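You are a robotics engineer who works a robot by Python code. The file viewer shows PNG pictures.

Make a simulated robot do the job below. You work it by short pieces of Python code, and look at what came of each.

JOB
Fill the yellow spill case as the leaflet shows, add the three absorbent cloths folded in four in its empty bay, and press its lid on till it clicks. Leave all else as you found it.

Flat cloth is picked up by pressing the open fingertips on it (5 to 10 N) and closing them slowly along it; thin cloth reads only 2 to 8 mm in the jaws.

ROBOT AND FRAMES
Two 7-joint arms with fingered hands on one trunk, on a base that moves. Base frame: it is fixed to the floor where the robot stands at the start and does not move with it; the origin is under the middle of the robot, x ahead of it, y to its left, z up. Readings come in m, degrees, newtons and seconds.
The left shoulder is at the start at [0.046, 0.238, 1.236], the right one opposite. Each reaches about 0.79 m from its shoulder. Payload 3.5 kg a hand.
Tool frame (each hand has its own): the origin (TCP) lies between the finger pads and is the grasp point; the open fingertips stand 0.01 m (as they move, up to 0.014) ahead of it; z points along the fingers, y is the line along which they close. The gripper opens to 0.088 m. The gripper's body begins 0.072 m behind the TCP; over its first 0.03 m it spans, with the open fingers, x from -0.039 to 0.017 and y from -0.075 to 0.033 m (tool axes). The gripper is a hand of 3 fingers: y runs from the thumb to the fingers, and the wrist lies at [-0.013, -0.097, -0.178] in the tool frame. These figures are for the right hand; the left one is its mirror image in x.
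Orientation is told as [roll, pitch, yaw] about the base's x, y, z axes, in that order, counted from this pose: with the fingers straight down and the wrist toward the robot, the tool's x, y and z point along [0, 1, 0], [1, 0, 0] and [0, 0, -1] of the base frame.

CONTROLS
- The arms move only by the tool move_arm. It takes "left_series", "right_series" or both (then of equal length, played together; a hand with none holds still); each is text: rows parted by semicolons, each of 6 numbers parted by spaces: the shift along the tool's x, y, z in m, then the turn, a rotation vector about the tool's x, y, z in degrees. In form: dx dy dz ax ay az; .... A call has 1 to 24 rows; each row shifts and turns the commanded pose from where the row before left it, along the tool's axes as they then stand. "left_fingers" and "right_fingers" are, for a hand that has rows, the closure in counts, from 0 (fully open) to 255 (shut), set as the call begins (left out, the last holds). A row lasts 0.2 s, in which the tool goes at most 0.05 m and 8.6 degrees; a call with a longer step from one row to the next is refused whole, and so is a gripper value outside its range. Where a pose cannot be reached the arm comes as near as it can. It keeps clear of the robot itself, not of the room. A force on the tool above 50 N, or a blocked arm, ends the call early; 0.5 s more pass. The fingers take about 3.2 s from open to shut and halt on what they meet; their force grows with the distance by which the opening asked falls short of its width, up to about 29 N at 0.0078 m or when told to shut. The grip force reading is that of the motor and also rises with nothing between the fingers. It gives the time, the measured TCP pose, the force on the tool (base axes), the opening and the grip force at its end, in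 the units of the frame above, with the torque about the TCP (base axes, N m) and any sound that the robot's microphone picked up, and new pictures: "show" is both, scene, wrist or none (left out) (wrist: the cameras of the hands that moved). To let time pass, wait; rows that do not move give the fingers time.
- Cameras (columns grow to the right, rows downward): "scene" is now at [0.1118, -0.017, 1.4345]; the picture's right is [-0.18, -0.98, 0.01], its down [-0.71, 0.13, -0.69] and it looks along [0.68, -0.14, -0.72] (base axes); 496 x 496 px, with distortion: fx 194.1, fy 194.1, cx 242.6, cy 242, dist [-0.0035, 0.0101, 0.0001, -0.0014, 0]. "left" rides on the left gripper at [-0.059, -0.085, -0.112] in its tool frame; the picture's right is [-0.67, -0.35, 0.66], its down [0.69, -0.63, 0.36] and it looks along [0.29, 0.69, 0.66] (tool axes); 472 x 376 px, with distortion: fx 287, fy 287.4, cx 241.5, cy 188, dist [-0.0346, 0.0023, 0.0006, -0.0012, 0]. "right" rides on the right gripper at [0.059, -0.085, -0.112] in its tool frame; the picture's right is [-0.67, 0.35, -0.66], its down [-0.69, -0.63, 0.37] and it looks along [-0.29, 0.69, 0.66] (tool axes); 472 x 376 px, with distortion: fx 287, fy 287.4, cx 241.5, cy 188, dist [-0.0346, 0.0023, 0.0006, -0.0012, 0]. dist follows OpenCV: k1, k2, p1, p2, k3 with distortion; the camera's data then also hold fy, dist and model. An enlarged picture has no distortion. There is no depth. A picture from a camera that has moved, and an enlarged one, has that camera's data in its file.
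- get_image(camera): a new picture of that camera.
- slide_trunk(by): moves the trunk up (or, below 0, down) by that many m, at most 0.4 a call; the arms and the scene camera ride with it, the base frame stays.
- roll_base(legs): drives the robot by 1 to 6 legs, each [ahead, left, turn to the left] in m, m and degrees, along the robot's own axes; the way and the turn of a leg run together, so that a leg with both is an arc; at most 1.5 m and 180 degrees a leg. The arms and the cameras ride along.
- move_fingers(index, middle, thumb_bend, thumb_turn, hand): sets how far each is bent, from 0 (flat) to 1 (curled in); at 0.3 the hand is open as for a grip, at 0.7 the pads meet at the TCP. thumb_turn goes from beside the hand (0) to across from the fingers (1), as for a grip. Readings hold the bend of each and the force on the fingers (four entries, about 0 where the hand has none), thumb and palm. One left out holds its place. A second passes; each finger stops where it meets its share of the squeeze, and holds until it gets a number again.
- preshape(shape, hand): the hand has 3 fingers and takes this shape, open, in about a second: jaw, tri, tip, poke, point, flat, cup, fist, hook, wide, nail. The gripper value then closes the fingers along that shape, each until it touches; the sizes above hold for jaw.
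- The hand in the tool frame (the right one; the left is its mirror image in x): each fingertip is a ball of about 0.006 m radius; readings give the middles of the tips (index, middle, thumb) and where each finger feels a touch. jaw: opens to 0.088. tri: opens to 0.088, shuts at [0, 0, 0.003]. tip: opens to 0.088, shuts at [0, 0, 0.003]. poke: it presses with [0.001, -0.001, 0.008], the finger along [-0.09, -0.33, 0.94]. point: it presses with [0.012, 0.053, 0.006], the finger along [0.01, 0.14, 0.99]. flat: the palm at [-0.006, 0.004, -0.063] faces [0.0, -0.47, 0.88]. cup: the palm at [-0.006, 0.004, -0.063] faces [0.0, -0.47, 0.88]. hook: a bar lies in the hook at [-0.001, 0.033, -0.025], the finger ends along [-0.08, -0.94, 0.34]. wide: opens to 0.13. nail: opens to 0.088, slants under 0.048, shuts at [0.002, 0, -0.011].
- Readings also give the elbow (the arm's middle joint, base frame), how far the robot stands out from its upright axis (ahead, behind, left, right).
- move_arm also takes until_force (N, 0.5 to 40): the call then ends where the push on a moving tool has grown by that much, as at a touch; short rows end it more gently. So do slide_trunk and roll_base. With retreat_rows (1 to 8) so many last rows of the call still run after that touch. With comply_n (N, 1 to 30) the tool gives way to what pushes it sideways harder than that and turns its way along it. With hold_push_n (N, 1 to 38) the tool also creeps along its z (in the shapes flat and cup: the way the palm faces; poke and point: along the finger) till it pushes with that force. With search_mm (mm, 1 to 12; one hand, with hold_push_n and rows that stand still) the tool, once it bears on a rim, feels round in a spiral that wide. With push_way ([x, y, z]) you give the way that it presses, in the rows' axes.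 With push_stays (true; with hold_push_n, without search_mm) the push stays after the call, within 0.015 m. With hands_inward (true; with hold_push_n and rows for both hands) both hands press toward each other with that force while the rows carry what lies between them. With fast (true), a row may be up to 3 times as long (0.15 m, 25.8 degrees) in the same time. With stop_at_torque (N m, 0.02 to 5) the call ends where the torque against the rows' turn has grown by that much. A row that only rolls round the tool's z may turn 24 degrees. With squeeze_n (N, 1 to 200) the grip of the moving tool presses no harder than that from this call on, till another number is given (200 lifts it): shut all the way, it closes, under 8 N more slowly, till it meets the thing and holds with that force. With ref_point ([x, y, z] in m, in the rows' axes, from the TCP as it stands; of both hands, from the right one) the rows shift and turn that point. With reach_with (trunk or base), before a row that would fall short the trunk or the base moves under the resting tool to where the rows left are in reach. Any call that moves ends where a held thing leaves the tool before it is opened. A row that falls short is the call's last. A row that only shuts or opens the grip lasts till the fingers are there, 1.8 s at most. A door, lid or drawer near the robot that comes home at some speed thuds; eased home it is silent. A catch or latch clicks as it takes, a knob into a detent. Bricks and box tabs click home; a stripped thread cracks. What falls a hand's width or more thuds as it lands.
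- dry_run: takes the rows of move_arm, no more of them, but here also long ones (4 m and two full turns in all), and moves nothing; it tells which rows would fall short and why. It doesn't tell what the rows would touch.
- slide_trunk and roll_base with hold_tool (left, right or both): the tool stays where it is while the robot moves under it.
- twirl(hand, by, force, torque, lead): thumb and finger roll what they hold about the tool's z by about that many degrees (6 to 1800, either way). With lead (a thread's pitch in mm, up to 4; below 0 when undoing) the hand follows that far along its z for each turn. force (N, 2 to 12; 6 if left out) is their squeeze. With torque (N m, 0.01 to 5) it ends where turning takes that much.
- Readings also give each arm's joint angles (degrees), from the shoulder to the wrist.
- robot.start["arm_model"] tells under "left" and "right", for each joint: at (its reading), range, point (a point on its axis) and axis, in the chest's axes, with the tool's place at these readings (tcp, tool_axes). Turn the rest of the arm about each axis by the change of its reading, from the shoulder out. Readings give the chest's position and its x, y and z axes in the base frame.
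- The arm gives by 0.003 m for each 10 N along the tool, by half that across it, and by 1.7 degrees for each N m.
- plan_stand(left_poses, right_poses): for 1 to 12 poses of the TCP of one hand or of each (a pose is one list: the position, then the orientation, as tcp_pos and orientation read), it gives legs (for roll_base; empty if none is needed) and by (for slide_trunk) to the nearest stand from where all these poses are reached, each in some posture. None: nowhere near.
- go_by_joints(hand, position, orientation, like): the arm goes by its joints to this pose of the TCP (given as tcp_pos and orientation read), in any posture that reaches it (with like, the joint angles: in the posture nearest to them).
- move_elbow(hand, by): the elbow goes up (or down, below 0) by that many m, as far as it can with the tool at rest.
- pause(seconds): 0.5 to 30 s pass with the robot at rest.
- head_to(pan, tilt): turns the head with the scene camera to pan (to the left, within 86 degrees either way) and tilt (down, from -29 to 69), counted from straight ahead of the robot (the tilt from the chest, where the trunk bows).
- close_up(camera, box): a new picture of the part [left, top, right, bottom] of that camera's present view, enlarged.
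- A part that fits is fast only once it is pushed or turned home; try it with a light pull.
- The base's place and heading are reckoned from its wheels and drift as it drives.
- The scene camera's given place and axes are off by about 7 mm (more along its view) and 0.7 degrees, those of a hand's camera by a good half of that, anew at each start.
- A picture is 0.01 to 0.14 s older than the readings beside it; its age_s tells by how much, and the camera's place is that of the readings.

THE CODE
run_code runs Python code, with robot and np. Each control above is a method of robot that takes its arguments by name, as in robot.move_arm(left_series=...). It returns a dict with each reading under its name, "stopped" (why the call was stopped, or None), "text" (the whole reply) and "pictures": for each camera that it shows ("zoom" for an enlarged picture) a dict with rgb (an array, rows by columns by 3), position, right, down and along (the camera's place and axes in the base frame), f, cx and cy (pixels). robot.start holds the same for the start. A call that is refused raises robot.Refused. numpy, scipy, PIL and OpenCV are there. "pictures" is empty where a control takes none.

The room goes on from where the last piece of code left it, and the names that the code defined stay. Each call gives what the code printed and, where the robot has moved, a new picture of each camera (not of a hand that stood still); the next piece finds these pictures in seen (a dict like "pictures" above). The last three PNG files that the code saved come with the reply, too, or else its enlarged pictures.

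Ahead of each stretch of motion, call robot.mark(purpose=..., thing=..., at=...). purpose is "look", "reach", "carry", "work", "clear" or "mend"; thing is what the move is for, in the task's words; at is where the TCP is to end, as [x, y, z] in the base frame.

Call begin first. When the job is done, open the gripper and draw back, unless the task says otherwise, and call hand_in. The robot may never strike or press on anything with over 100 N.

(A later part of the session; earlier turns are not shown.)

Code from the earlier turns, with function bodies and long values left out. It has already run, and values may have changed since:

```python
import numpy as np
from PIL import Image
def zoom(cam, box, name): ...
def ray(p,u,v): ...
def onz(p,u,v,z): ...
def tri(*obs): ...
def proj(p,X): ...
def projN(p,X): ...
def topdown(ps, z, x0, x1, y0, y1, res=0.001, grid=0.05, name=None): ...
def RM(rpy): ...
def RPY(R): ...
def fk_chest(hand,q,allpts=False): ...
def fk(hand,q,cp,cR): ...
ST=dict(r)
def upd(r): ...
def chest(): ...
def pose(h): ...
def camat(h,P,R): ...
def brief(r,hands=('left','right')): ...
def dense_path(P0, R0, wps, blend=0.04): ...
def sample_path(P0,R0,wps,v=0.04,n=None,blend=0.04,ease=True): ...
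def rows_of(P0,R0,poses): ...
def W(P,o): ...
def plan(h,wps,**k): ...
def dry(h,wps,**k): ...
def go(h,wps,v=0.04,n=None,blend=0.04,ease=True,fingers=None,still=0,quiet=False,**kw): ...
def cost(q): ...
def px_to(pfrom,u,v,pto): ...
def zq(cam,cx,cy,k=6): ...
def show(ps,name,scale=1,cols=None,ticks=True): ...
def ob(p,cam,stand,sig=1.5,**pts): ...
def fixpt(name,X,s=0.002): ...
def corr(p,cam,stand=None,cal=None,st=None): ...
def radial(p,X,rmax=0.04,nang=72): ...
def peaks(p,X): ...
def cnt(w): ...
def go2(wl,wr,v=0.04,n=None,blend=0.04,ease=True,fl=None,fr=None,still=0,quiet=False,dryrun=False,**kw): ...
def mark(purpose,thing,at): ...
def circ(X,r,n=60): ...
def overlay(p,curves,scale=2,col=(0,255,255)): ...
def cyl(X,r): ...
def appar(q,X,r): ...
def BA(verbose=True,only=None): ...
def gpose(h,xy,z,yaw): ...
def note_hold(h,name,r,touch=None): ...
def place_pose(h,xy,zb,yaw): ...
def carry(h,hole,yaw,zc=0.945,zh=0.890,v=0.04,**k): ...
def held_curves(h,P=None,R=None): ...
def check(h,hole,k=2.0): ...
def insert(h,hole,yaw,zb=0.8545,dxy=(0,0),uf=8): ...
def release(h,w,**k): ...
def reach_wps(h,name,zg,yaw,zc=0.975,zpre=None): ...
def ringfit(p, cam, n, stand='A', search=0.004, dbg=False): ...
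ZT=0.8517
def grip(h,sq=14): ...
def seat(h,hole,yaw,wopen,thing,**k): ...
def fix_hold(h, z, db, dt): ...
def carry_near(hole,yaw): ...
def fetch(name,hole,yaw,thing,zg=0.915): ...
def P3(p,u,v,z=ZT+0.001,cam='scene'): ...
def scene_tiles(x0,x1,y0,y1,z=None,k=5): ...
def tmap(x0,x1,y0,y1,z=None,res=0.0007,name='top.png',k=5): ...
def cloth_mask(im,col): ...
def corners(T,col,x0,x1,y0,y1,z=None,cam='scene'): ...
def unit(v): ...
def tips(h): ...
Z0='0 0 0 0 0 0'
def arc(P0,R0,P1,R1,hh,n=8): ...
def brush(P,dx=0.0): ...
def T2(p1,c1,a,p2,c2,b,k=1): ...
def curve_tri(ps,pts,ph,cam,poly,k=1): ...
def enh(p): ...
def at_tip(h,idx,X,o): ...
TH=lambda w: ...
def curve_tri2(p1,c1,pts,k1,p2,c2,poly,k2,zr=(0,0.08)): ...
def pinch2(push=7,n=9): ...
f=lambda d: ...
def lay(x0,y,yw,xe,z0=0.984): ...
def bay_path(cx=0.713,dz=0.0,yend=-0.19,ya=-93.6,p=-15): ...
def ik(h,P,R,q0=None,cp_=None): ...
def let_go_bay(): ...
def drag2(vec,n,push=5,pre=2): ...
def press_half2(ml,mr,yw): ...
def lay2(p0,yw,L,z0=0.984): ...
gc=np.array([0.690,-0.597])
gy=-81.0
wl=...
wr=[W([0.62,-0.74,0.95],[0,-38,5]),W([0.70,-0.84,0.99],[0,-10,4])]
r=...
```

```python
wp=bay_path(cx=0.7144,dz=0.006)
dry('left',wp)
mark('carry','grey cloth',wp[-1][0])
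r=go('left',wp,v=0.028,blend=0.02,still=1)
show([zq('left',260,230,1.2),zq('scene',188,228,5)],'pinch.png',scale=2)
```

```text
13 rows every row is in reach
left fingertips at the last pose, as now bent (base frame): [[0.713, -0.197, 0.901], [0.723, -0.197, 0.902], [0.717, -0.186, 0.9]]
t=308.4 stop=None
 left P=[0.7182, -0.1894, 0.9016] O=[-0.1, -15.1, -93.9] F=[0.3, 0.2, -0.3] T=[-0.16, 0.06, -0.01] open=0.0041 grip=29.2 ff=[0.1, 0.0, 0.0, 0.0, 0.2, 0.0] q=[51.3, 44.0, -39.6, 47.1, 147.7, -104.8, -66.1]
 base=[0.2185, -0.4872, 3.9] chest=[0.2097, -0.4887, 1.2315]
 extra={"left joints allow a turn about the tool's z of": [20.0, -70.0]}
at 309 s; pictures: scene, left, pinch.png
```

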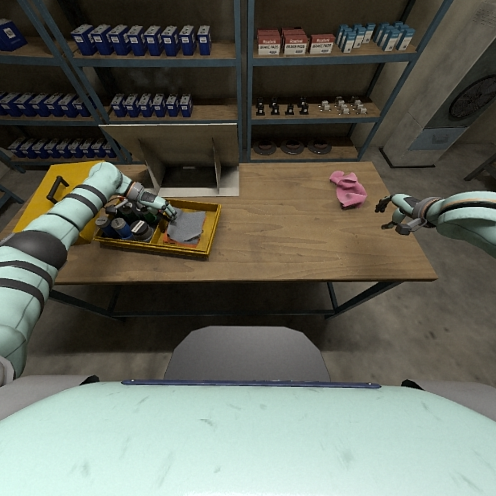

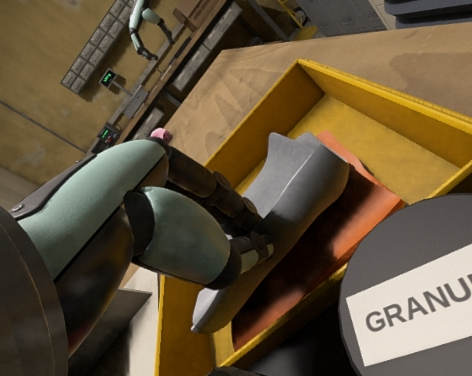

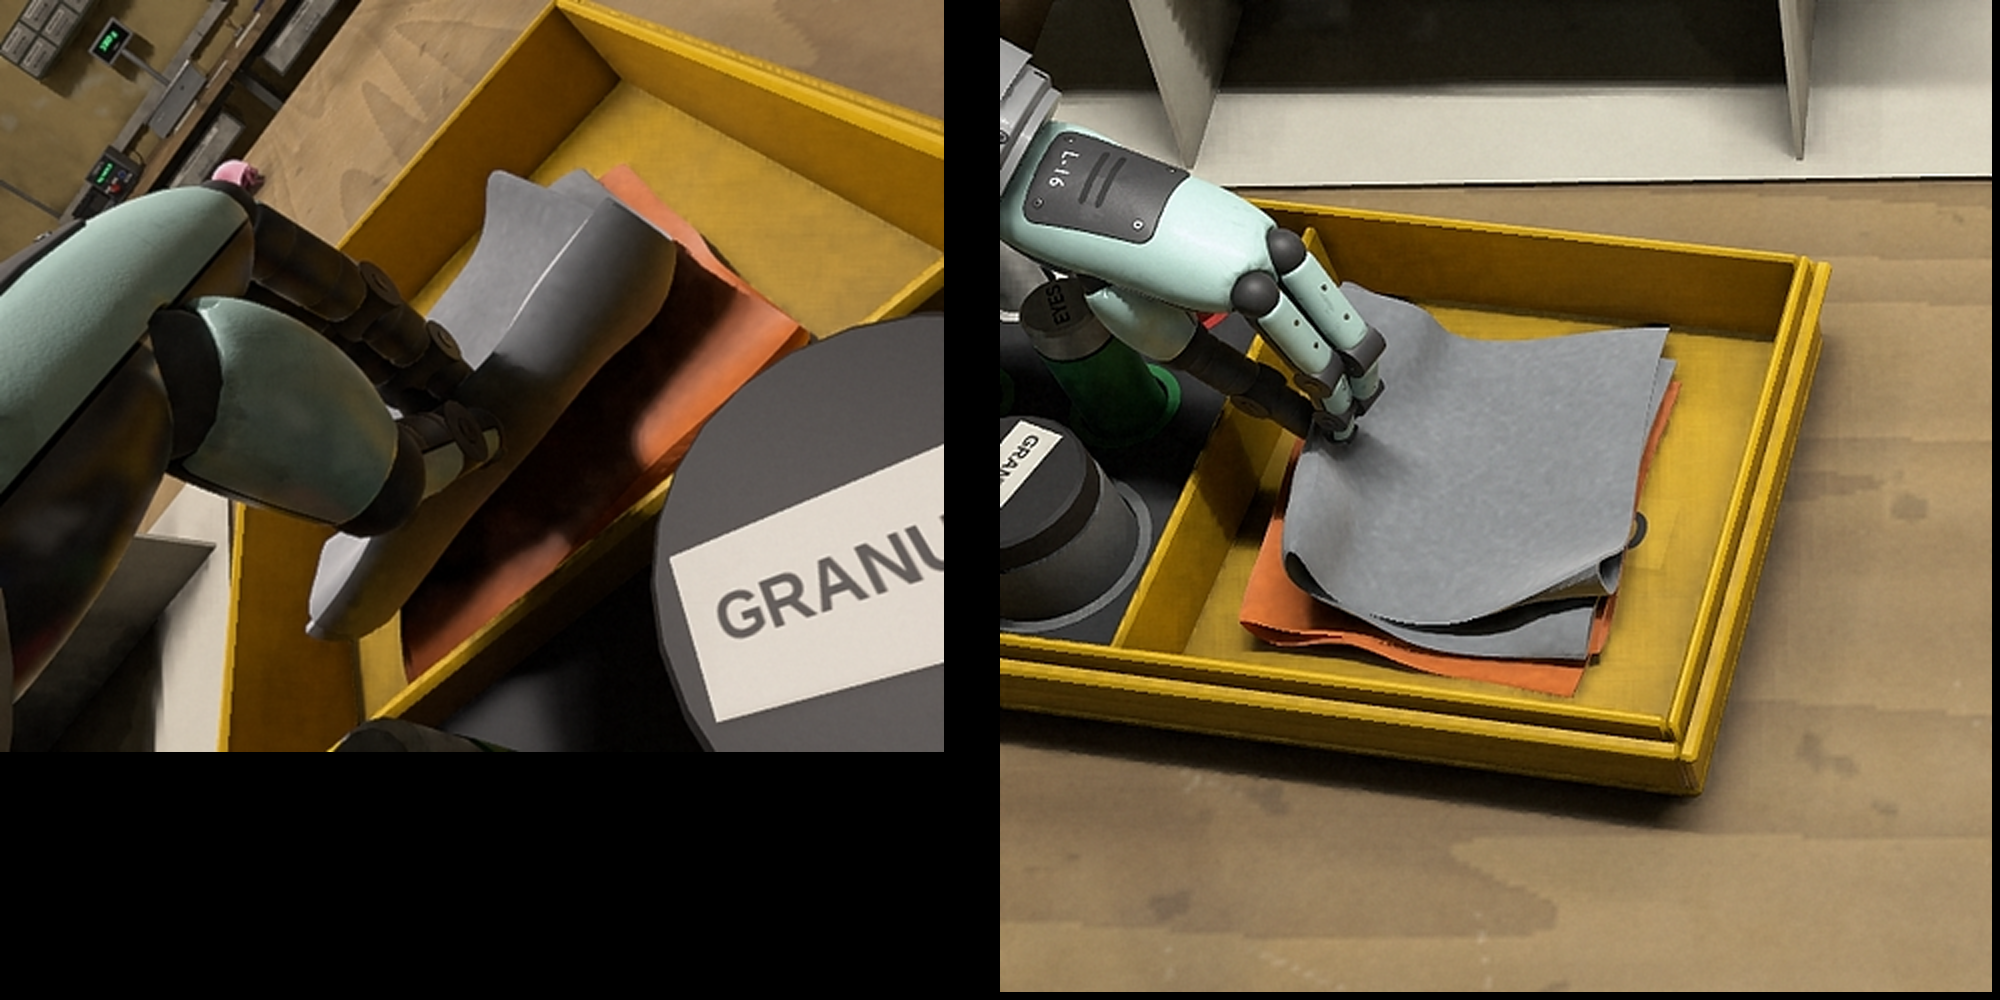

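```python
mark('clear','grey cloth',[0.72,-0.43,0.96])
r=let_go_bay()
show([zq('scene',188,228,6),zq('scene',348,190,6)],'pinch.png',scale=2)
```

```text
t=314.6 stop=None
 left P=[0.7206, -0.4301, 0.9604] O=[-0.1, -8.1, -24.9] F=[-0.9, 0.4, 0.4] T=[0.0, 0.06, -0.02] open=0.0259 grip=0.0 ff=[0.1, 0.1, 0.1, 0.1, 0.0, 0.0] q=[52.3, 34.1, -53.0, 105.3, 52.9, -79.2, 66.4]
 base=[0.2185, -0.4872, 3.9] chest=[0.2095, -0.4895, 1.2314]
 extra={"left joints allow a turn about the tool's z of": [270.0, -90.0]}
at 315 s; pictures: scene, left, pinch.png
```

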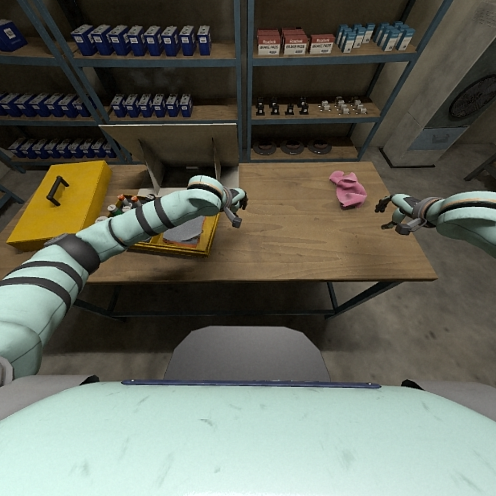

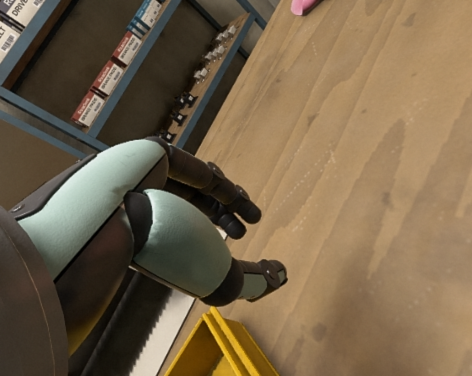

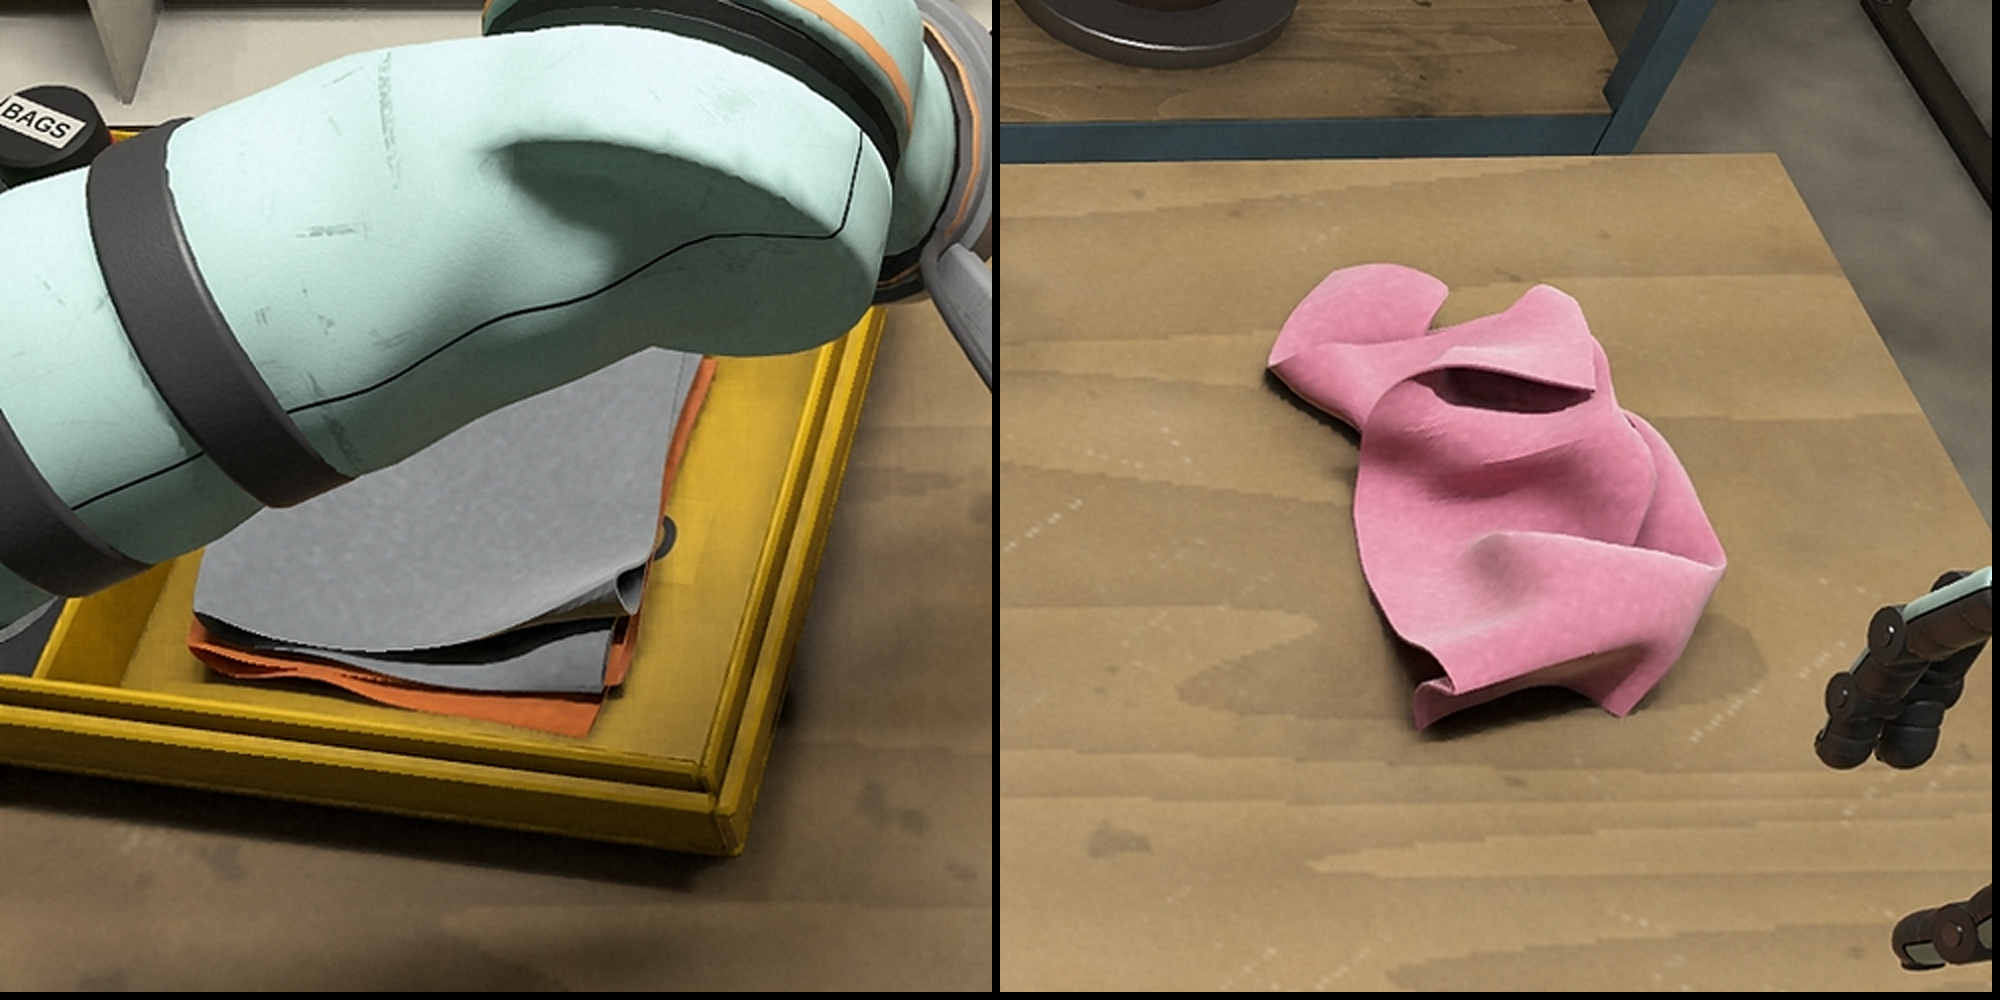

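```python
S1=zq('scene',348,190,10); R1=zq('right',222,168,3.2); L1=zq('left',305,20,5)
show([S1,R1],'pink1.png',scale=2)
print(S1['position'],R1['position'],L1['position'])
```

```text
[ 0.3179 -0.4822  1.4193] [ 0.5922 -0.7879  1.086 ] [ 0.6049 -0.4415  1.0608]
at 315 s; pictures: pink1.png
```

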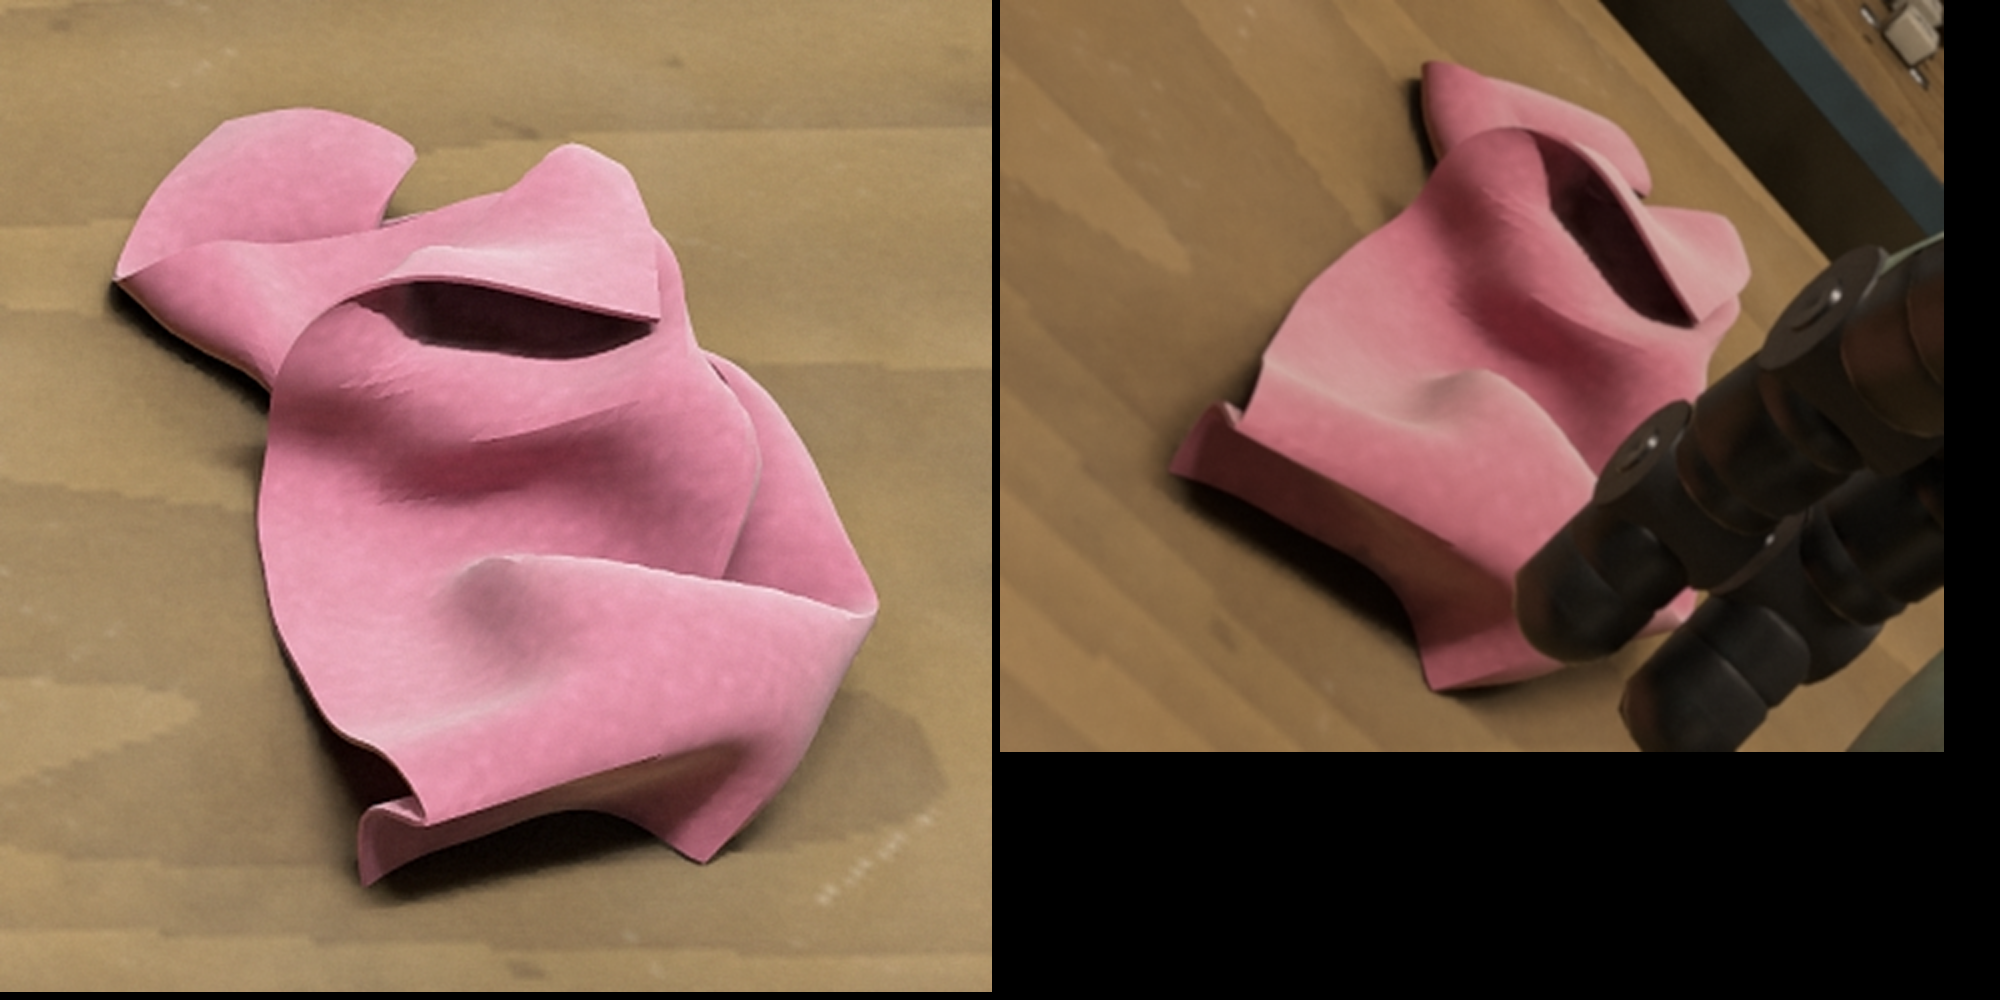

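```python
s1=corr(S1,'scene'); r1=corr(R1,'right')
def T2(a,b): 
    X,res=tri((s1,a[0]/2,a[1]/2),(r1,(b[0]-1000)/2,b[1]/2)); return X,res
for nm,a,b in [('flap',(660,318),(1697,323)),('NL',(365,886),(1172,470)),('NR',(705,862),(1435,690)),('fold',(425,822),(1240,428)),('bump',(335,735),(1263,360)),('farleft',(117,278),(1425,66)),('hump',(375,810),(1220,403)),('ridge',(505,558),(1480,372))]:
    X,res=T2(a,b); print(nm,X.round(4),res, 'h=%.3f'%(X[2]-ZT))
edge=[(660,318),(560,298),(450,278),(380,285),(320,315),(280,370),(268,440),(260,520),(275,620),(305,690),(335,735),(385,755),(425,822)]
poly=[(1697,323),(1660,260),(1620,185),(1570,140),(1520,127),(1470,140),(1440,165),(1415,200),(1360,240),(1305,285),(1280,325),(1263,360),(1255,395),(1240,428)]
E=curve_tri2(S1,'scene',edge,0.5,R1,'right',[(u-1000,v) for u,v in poly],0.5)
print(np.linalg.norm(np.diff(E,axis=0),axis=1).sum())
show([L1],'pink2.png',scale=2)
```

```text
flap [ 0.9664 -0.873   0.8962] [0.0009, 0.0009] h=0.044
NL [ 0.8531 -0.8138  0.8518] [0.0001, 0.0001] h=0.000
NR [ 0.863  -0.8797  0.8527] [0.0001, 0.0001] h=0.001
fold [ 0.8499 -0.8154  0.8732] [0.0001, 0.0001] h=0.022
bump [ 0.886  -0.8111  0.859 ] [0.0001, 0.0001] h=0.007
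farleft [ 1.0193 -0.7896  0.8575] [0.0003, 0.0003] h=0.006
hump [ 0.8586 -0.8104  0.8667] [0.0002, 0.0002] h=0.015
ridge [ 0.9226 -0.8449  0.8719] [0.0008, 0.0008] h=0.020
   [ 0.9667 -0.8736  0.8967] 3.8
   [ 0.9725 -0.8558  0.8958] 0.1
   [ 0.9729 -0.833   0.8991] 0.1
   [ 0.9747 -0.8213  0.8952] 0.2
   [ 0.9748 -0.8127  0.8871] 0.2
   [ 0.9709 -0.8085  0.876 ] 0.0
   [ 0.965  -0.8103  0.8628] 0.2
   [ 0.9492 -0.8087  0.8556] 0.2
   [ 0.921  -0.8071  0.855 ] 0.2
   [ 0.9011 -0.8093  0.8556] 0.2
   [ 0.8865 -0.8114  0.8583] 0.1
   [ 0.8648 -0.8099  0.8754] 0.1
   [ 0.8497 -0.8152  0.8736] 0.1
0.21753558709971976
at 315 s; pictures: pink2.png
```

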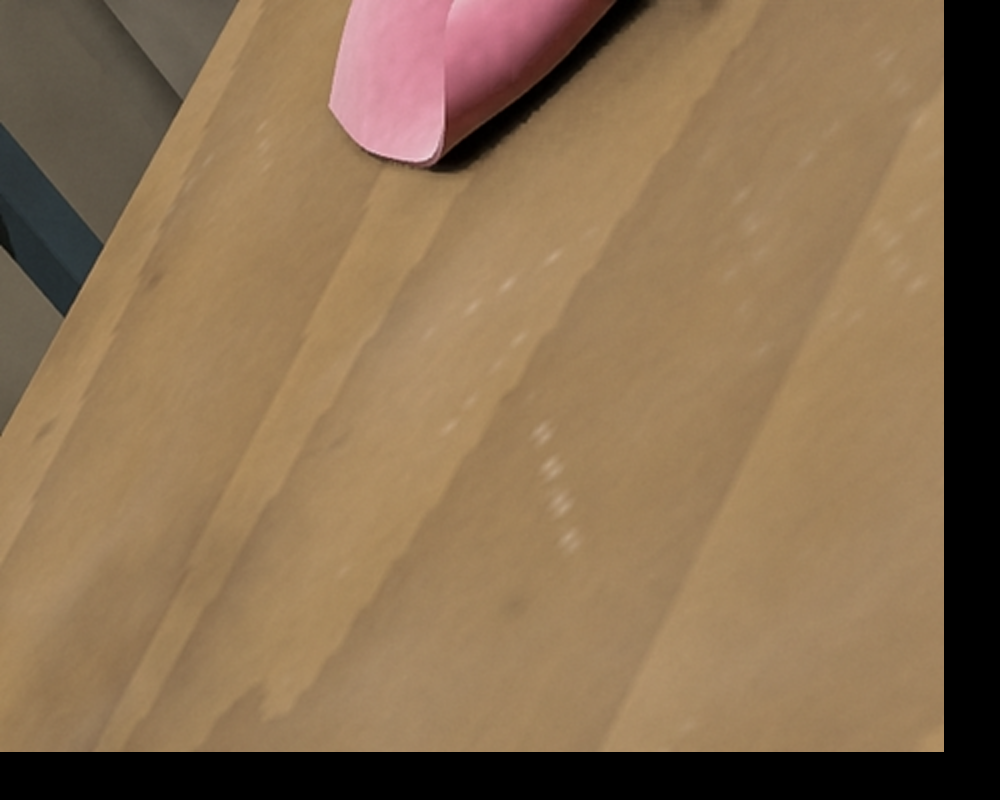

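```python
print('lower lip')
low=[(385,318),(420,343),(490,352),(560,358),(620,345),(652,328)]
polyl=[(1538,140),(1548,175),(1552,210),(1590,265),(1630,308),(1660,322),(1695,326)]
E2=curve_tri2(S1,'scene',low,0.5,R1,'right',[(u-1000,v) for u,v in polyl],0.5)
for nm,a,b in [('peak',(575,145),(1725,215)),('notch',(385,218),(1640,197)),('farC',(415,152),(1650,180)),('lipbump',(440,247),(1600,160)),('wr',(478,440),(1535,298))]:
    X,res=T2(a,b); print(nm,X.round(4),res, 'h=%.3f'%(X[2]-ZT))
for p in (-50,-45):
    dry('right',[W([0.90,-0.855,0.95],[0,p,0]),W([0.995,-0.855,0.893],[0,p,0])])
print(robot.plan_stand(right_poses=[[0.995,-0.855,0.893,0,-50,0]]))
print(ST['right_joint angles'],ST['chest position'])
print({k:v for k,v in ST.items() if 'chest' in k or 'stands' in k or 'trunk' in k})
```

```text
lower lip
   [ 0.9937 -0.8357  0.8715] 0.1
   [ 0.9746 -0.8349  0.8814] 0.2
   [ 0.9746 -0.8495  0.8799] 0.1
   [ 0.9705 -0.8614  0.8826] 0.1
   [ 0.9662 -0.8688  0.8901] 0.1
   [ 0.9659 -0.8727  0.8949] 0.2
peak [ 1.0165 -0.866   0.8969] [0.0017, 0.0017] h=0.045
notch [ 1.0353 -0.8486  0.868 ] [0.0043, 0.0043] h=0.016
farC [ 1.0451 -0.8506  0.8729] [0.0005, 0.0005] h=0.021
lipbump [ 0.9827 -0.8324  0.8969] [0.0017, 0.0017] h=0.045
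wr [ 0.9512 -0.8434  0.8769] [0.0004, 0.0004] h=0.025
11 rows right hand would fall short: row 10, 11 (row 10: the arm is stretched; short by 0.014 m and 0.0 degrees; the last pose is in reach with the trunk moved by -0.1 m; with reach_with the robot looks for a place from which the rows are in reach)
right fingertips at the last pose, as now bent (base frame): [[1.013, -0.851, 0.91], [1.013, -0.865, 0.91], [0.978, -0.856, 0.87]]
10 rows right hand would fall short: row 9, 10 (row 9: the arm is stretched; short by 0.009 m and 0.0 degrees; the last pose is in reach with the trunk moved by -0.1 m; with reach_with the robot looks for a place from which the rows are in reach)
right fingertips at the last pose, as now bent (base frame): [[1.015, -0.851, 0.908], [1.015, -0.865, 0.908], [0.977, -0.856, 0.871]]
{'stopped': None, 'text': 'legs: []\nby: -0.3', 'legs': [], 'by': -0.3, 'pictures': {}}
[7.9, 79.1, -13.4, 119.9, 59.6, -59.0, 62.2] [0.2095, -0.4895, 1.2314]
{'trunk travel left (down, up)': [-0.306, 0.148], 'stands out': [0.55, 0.25, 0.42, 0.6], 'chest position': [0.2095, -0.4895, 1.2314], 'chest axes': [[0.9957, 0.0685, -0.0615], [-0.0686, 0.9976, 0.0011], [0.0615, 0.0032, 0.9981]]}
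at 315 s; pictures: scene
```

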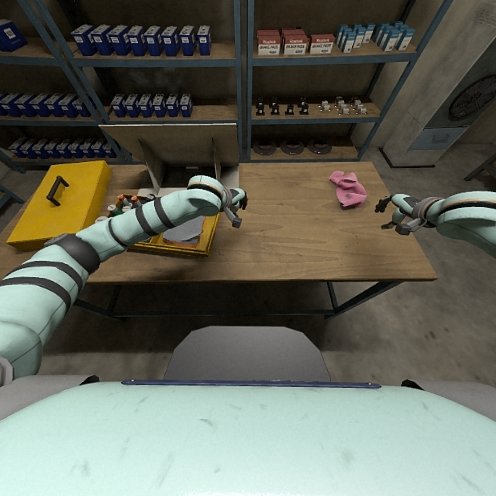

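```python
mark('reach','pink cloth',[1.0,-0.85,0.9])
r=upd(robot.roll_base(legs=[[0.008,-0.13,1.0]],hold_tool='right')); brief(r)
S2=zq('scene',325,192,10); R2=zq('right',222,168,3.2)
show([S2,R2],'pink1.png',scale=2)
```

```text
t=317.8 stop=None
 left P=[0.7367, -0.5488, 0.9599] O=[-0.1, -8.1, -23.9] F=[-0.9, 1.4, 1.8] T=[-0.11, 0.13, -0.13] open=0.0259 grip=0.0 ff=[0.0, 0.0, 0.0, 0.0, 0.0, 0.0] q=[52.3, 34.1, -53.0, 105.3, 52.9, -79.2, 66.4]
 right P=[0.6994, -0.8382, 0.9903] O=[0.0, -9.7, 4.0] F=[-0.9, -2.6, -0.7] T=[0.16, -0.33, 0.26] open=0.0398 grip=0.1 ff=[0.0, 0.0, 0.1, 0.0, 0.0, 0.0] q=[23.2, 63.0, -26.9, 132.1, 54.9, -90.9, 85.6]
 base=[0.237, -0.6148, 4.8] chest=[0.227, -0.6168, 1.2314]
at 318 s; pictures: scene, left, pink1.png
```

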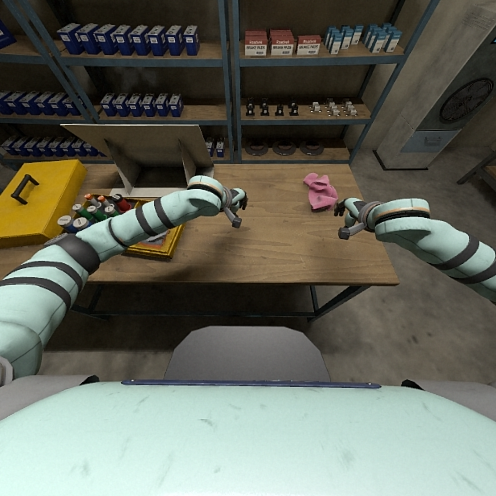

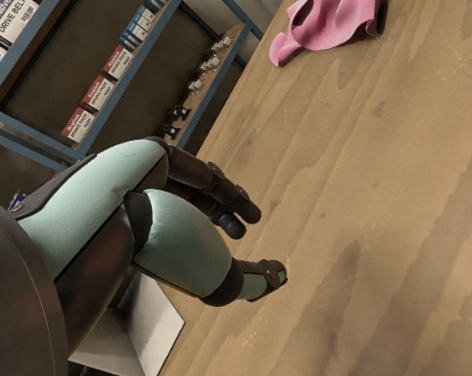

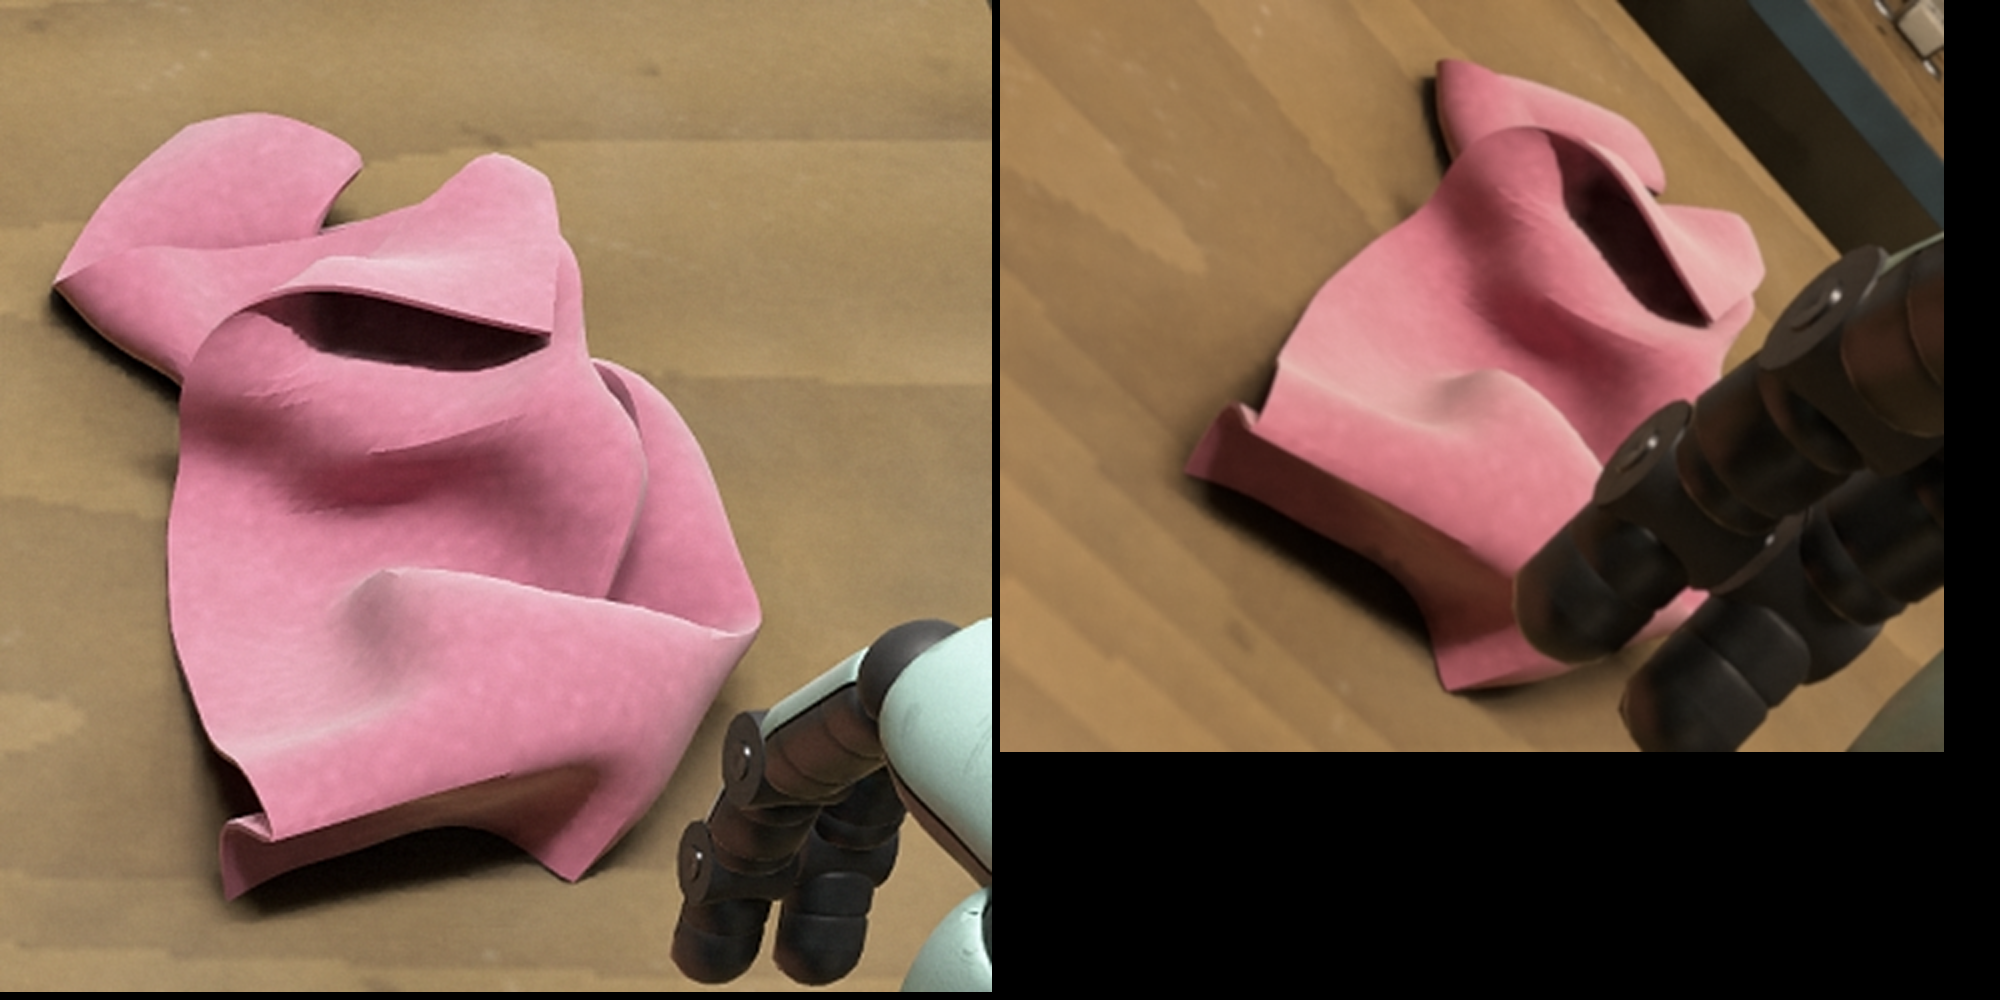

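```python
L2=zq('left',330,38,3.6)
show([L2],'pink2.png',scale=3)
s2=corr(S2,'scene'); r2=corr(R2,'right'); l2=corr(L2,'left')
for nm,a,b in [('flap',(551,334),(1713,322)),('NL',(228,902),(1185,472)),('NR',(574,881),(1448,690)),('fold',(272,838),(1255,430)),('farleft',(53,283),(1440,62))]:
    X,res=tri((s2,a[0]/2,a[1]/2),(r2,(b[0]-1000)/2,b[1]/2)); print(nm,X.round(4),res, 'h=%.3f'%(X[2]-ZT), 'left px',np.round(np.array(projN(l2,X[None]))[:,0]*3))
```

```text
flap [ 0.964  -0.8735  0.8974] [0.0001, 0.0001] h=0.046 left px [517. -59.]
NL [ 0.8515 -0.8142  0.8523] [0.0005, 0.0005] h=0.001 left px [1213.  383.]
NR [ 0.8601 -0.8796  0.8547] [0.0001, 0.0001] h=0.003 left px [1409.  -95.]
fold [ 0.8488 -0.816   0.8735] [0.0003, 0.0003] h=0.022 left px [1157.  212.]
farleft [ 1.0169 -0.79    0.8592] [0.0004, 0.0004] h=0.007 left px [147. 705.]
at 318 s; pictures: pink2.png
```

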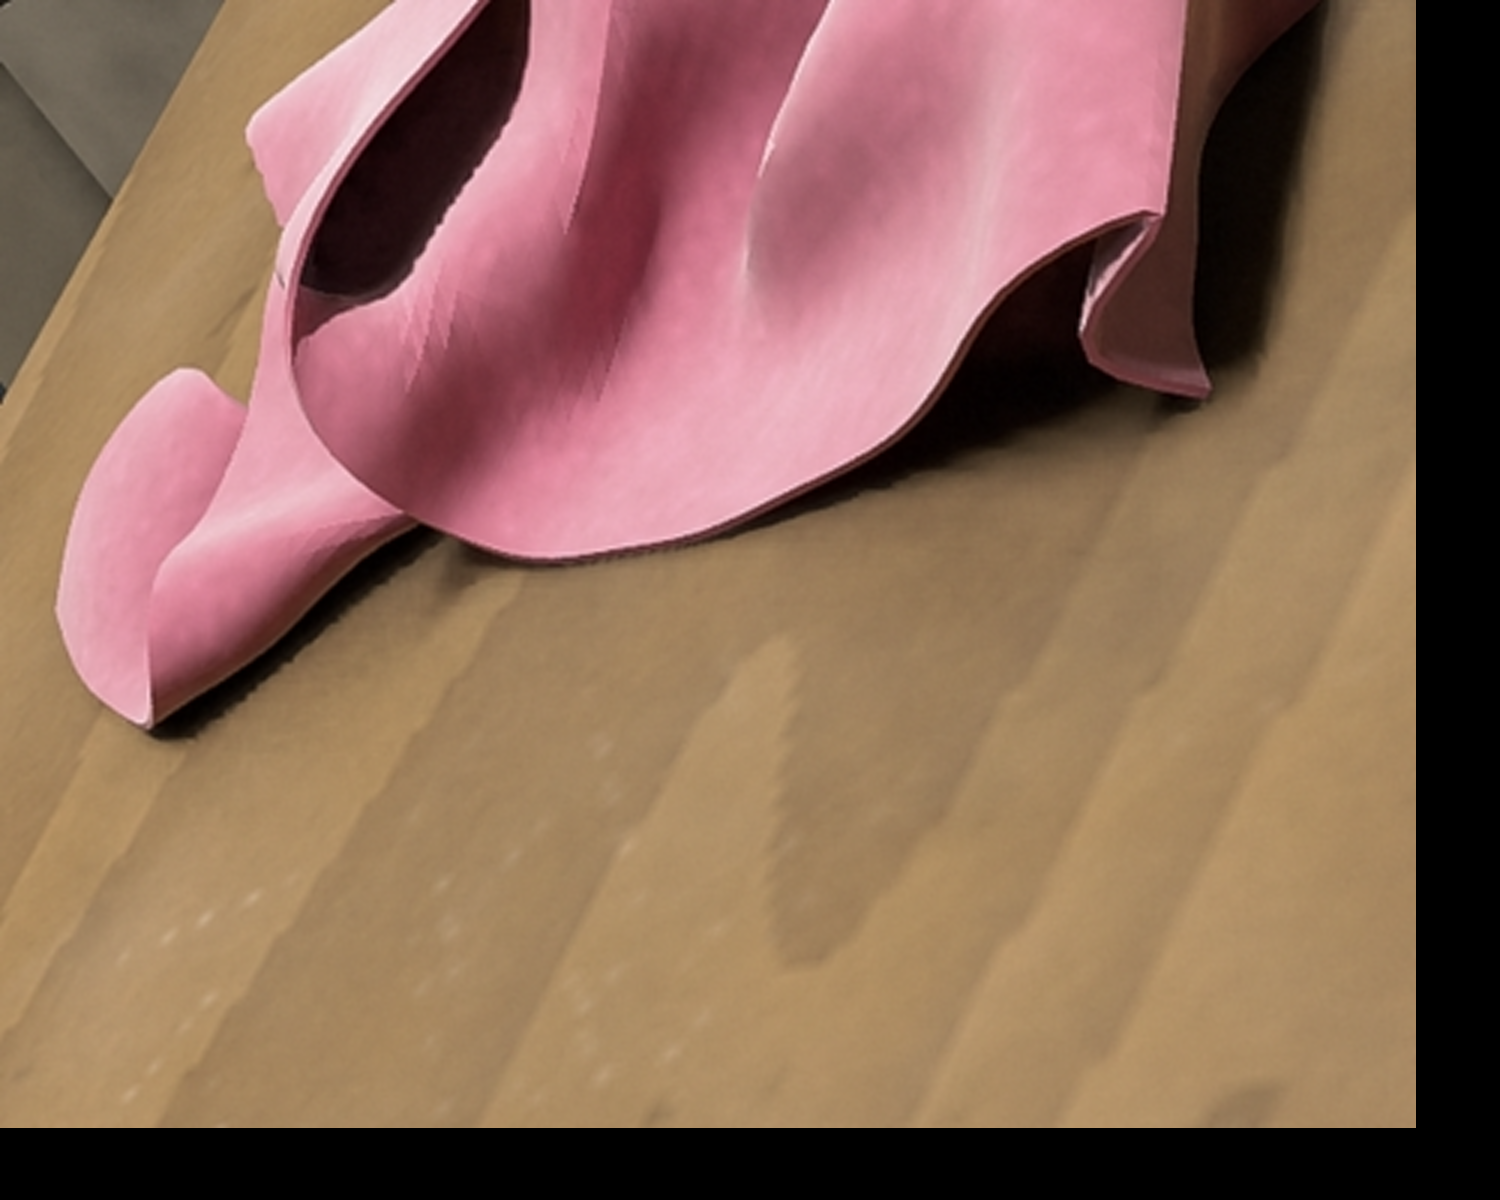

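```python
lipS=[(551,334),(500,324),(450,311),(400,298),(360,290),(320,287),(285,291),(250,305),(215,335),(188,380),(180,440)]
E=curve_tri2(L2,'left',[(488,2),(430,65),(370,135),(320,210),(297,290),(293,360),(310,430)],1/3,S2,'scene',lipS,0.5)
print('floor')
flS=[(548,345),(510,362),(470,370),(420,368),(370,358),(325,350),(300,335),(285,322)]
E2=curve_tri2(L2,'left',[(527,10),(524,70),(505,120),(460,190),(430,240),(405,282),(370,300)],1/3,S2,'scene',flS,0.5)
print(tri((s2,497/2,154/2),(l2,247/3,125/3)), tri((s2,370/2,452/2),(l2,568/3,233/3)))
```

```text
[ 0.9698 -0.8696  0.8937] 0.2
   [ 0.9702 -0.8569  0.8961] 0.1
   [ 0.972  -0.8445  0.8976] 0.2
   [ 0.974  -0.8331  0.8973] 0.0
   [ 0.9537 -0.808   0.9039] 0.1
   [ 0.9915 -0.8283  0.8805] 0.0
   [ 1.0245 -0.8465  0.8553] 0.1
floor
   [ 0.9597 -0.8649  0.8931] 0.0
   [ 0.9886 -0.8846  0.8739] 0.0
   [ 0.9702 -0.8615  0.882 ] 0.2
   [ 0.9705 -0.8496  0.8823] 0.2
   [ 0.974  -0.8439  0.8805] 0.0
   [ 0.9769 -0.8391  0.879 ] 0.2
   [ 0.9751 -0.8316  0.8832] 0.3
(array([ 1.0286, -0.8739,  0.8891]), [0.0003, 0.0003]) (array([ 0.9534, -0.8449,  0.874 ]), [0.0002, 0.0002])
at 318 s; pictures: none, as the robot has not moved
```

```python
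oA=[0,-45,-9]; wA=0.028
wps=[W([0.80,-0.838,0.975],[0,-28,-3]),at_tip('right',TH(wA),[0.91,-0.839,0.912],oA),at_tip('right',TH(wA),[0.952,-0.845,0.8885],oA)]
fin=at_tip('right',TH(wA),[0.992,-0.851,0.886],oA)
dry('right',wps+[fin])
mark('reach','pink cloth',fin[0])
r=go('right',wps,v=0.035,blend=0.025,fingers=cnt(wA),still=1)
print(tips('right'))
show([zq('right',225,240,2.5),zq('left',330,45,3.6)],'pink1.png',scale=2)
```

```text
11 rows every row is in reach
right fingertips at the last pose, as now bent (base frame): [[1.026, -0.853, 0.919], [1.024, -0.866, 0.919], [0.988, -0.852, 0.882]]
t=321.2 stop=None
 right P=[0.9653, -0.8483, 0.9056] O=[-0.1, -45.1, -8.9] F=[-3.5, 0.2, -0.1] T=[-0.11, -0.34, -0.05] open=0.0265 grip=0.0 ff=[0.0, 0.0, 0.0, 0.0, 0.1, 0.0] q=[42.5, 29.9, -38.8, 57.7, -33.7, -41.8, 109.4]
 base=[0.237, -0.6147, 4.8] chest=[0.2278, -0.6167, 1.231]
 extra={"right joints allow a turn about the tool's z of": [80.0, -110.0]}
[[ 0.9826 -0.8462  0.918 ]
 [ 0.9801 -0.8599  0.917 ]
 [ 0.9523 -0.846   0.8887]]
at 321 s; pictures: scene, right, pink1.png
```

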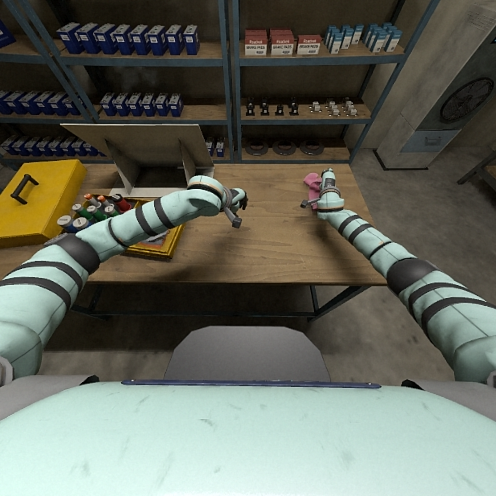

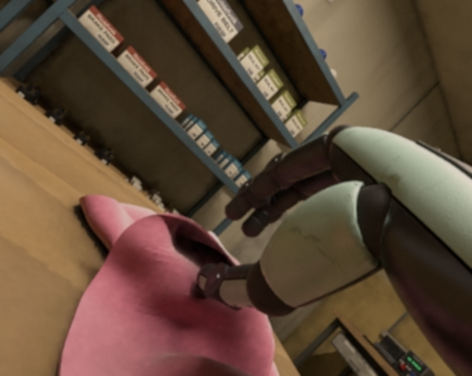

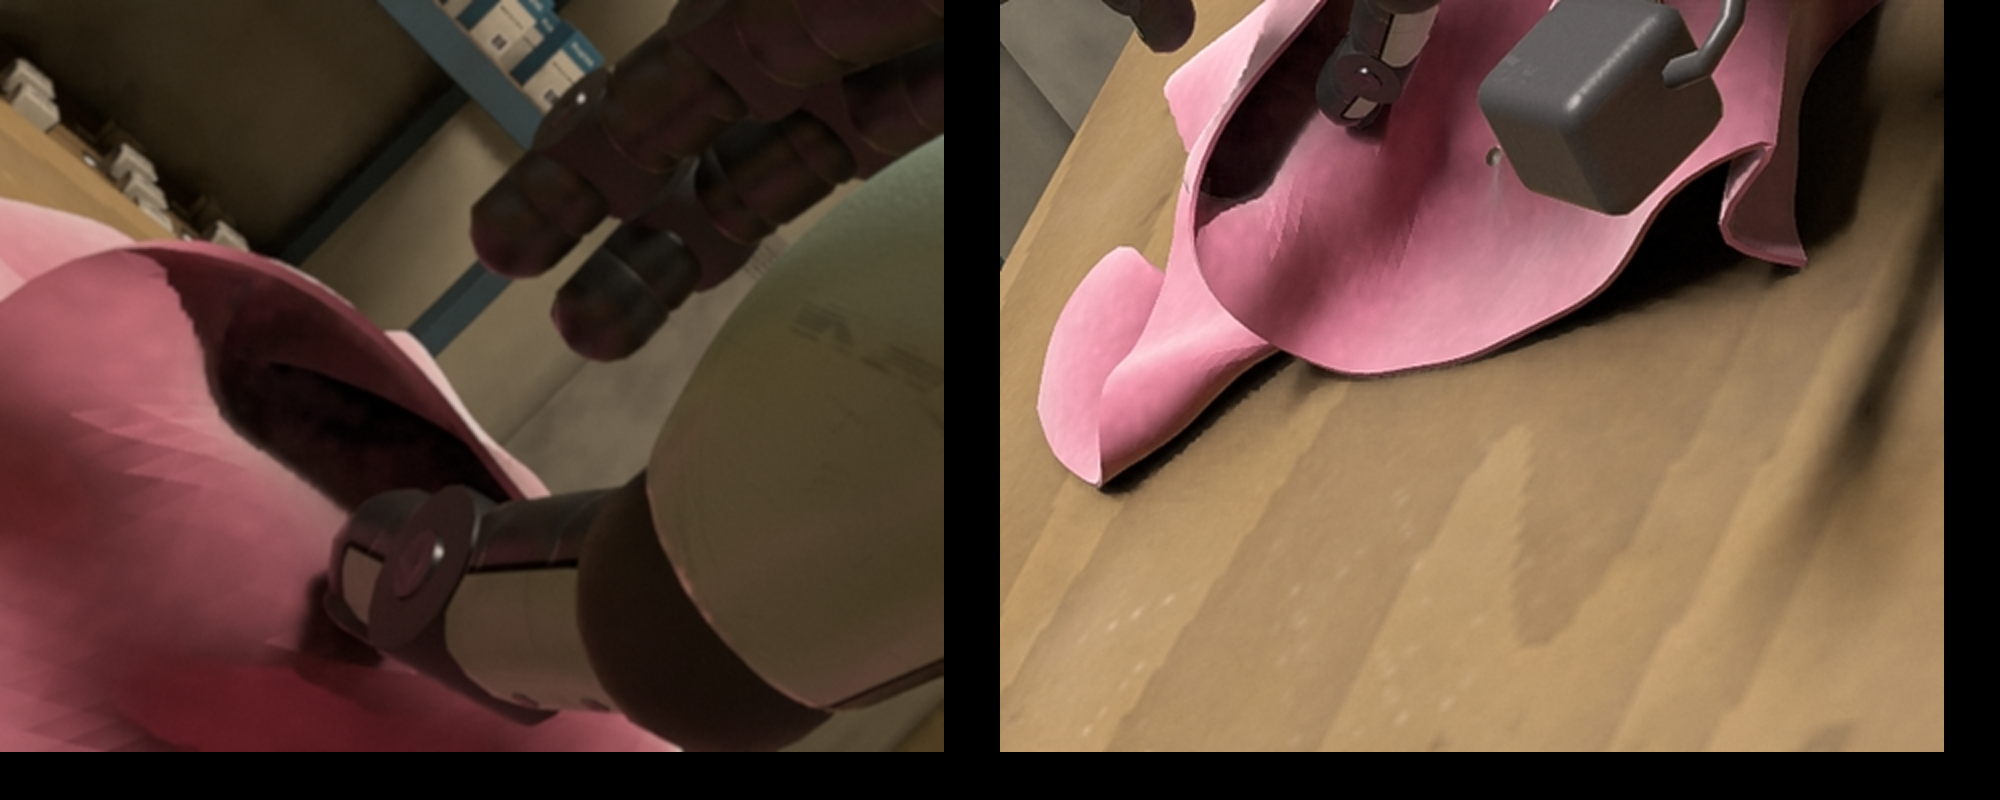

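```python
R3=zq('right',225,240,2.5); L3=zq('left',330,45,3.6); r3=corr(R3,'right'); l3=corr(L3,'left')
print('IP joint',tri((r3,412/2,572/2),(l3,(1367-1000)/2,78/2)))
path=np.array([np.array([0.952,-0.845,0.8885])+t*np.array([0.04,-0.006,-0.002]) for t in np.linspace(0,1,9)])
lip=np.array([[0.964,-0.8735,0.8974],[0.9702,-0.8569,0.8961],[0.972,-0.8445,0.8976],[0.974,-0.8331,0.8973]])
im=overlay(r3,[path,lip,tips('right')],scale=3)
im=(255*(im/255.)**0.6).astype(np.uint8)
Image.fromarray(im).save('pink1.png')
```

```text
IP joint (array([ 0.9358, -0.8382,  0.8948]), [0.0, 0.0])
at 321 s; pictures: pink1.png
```

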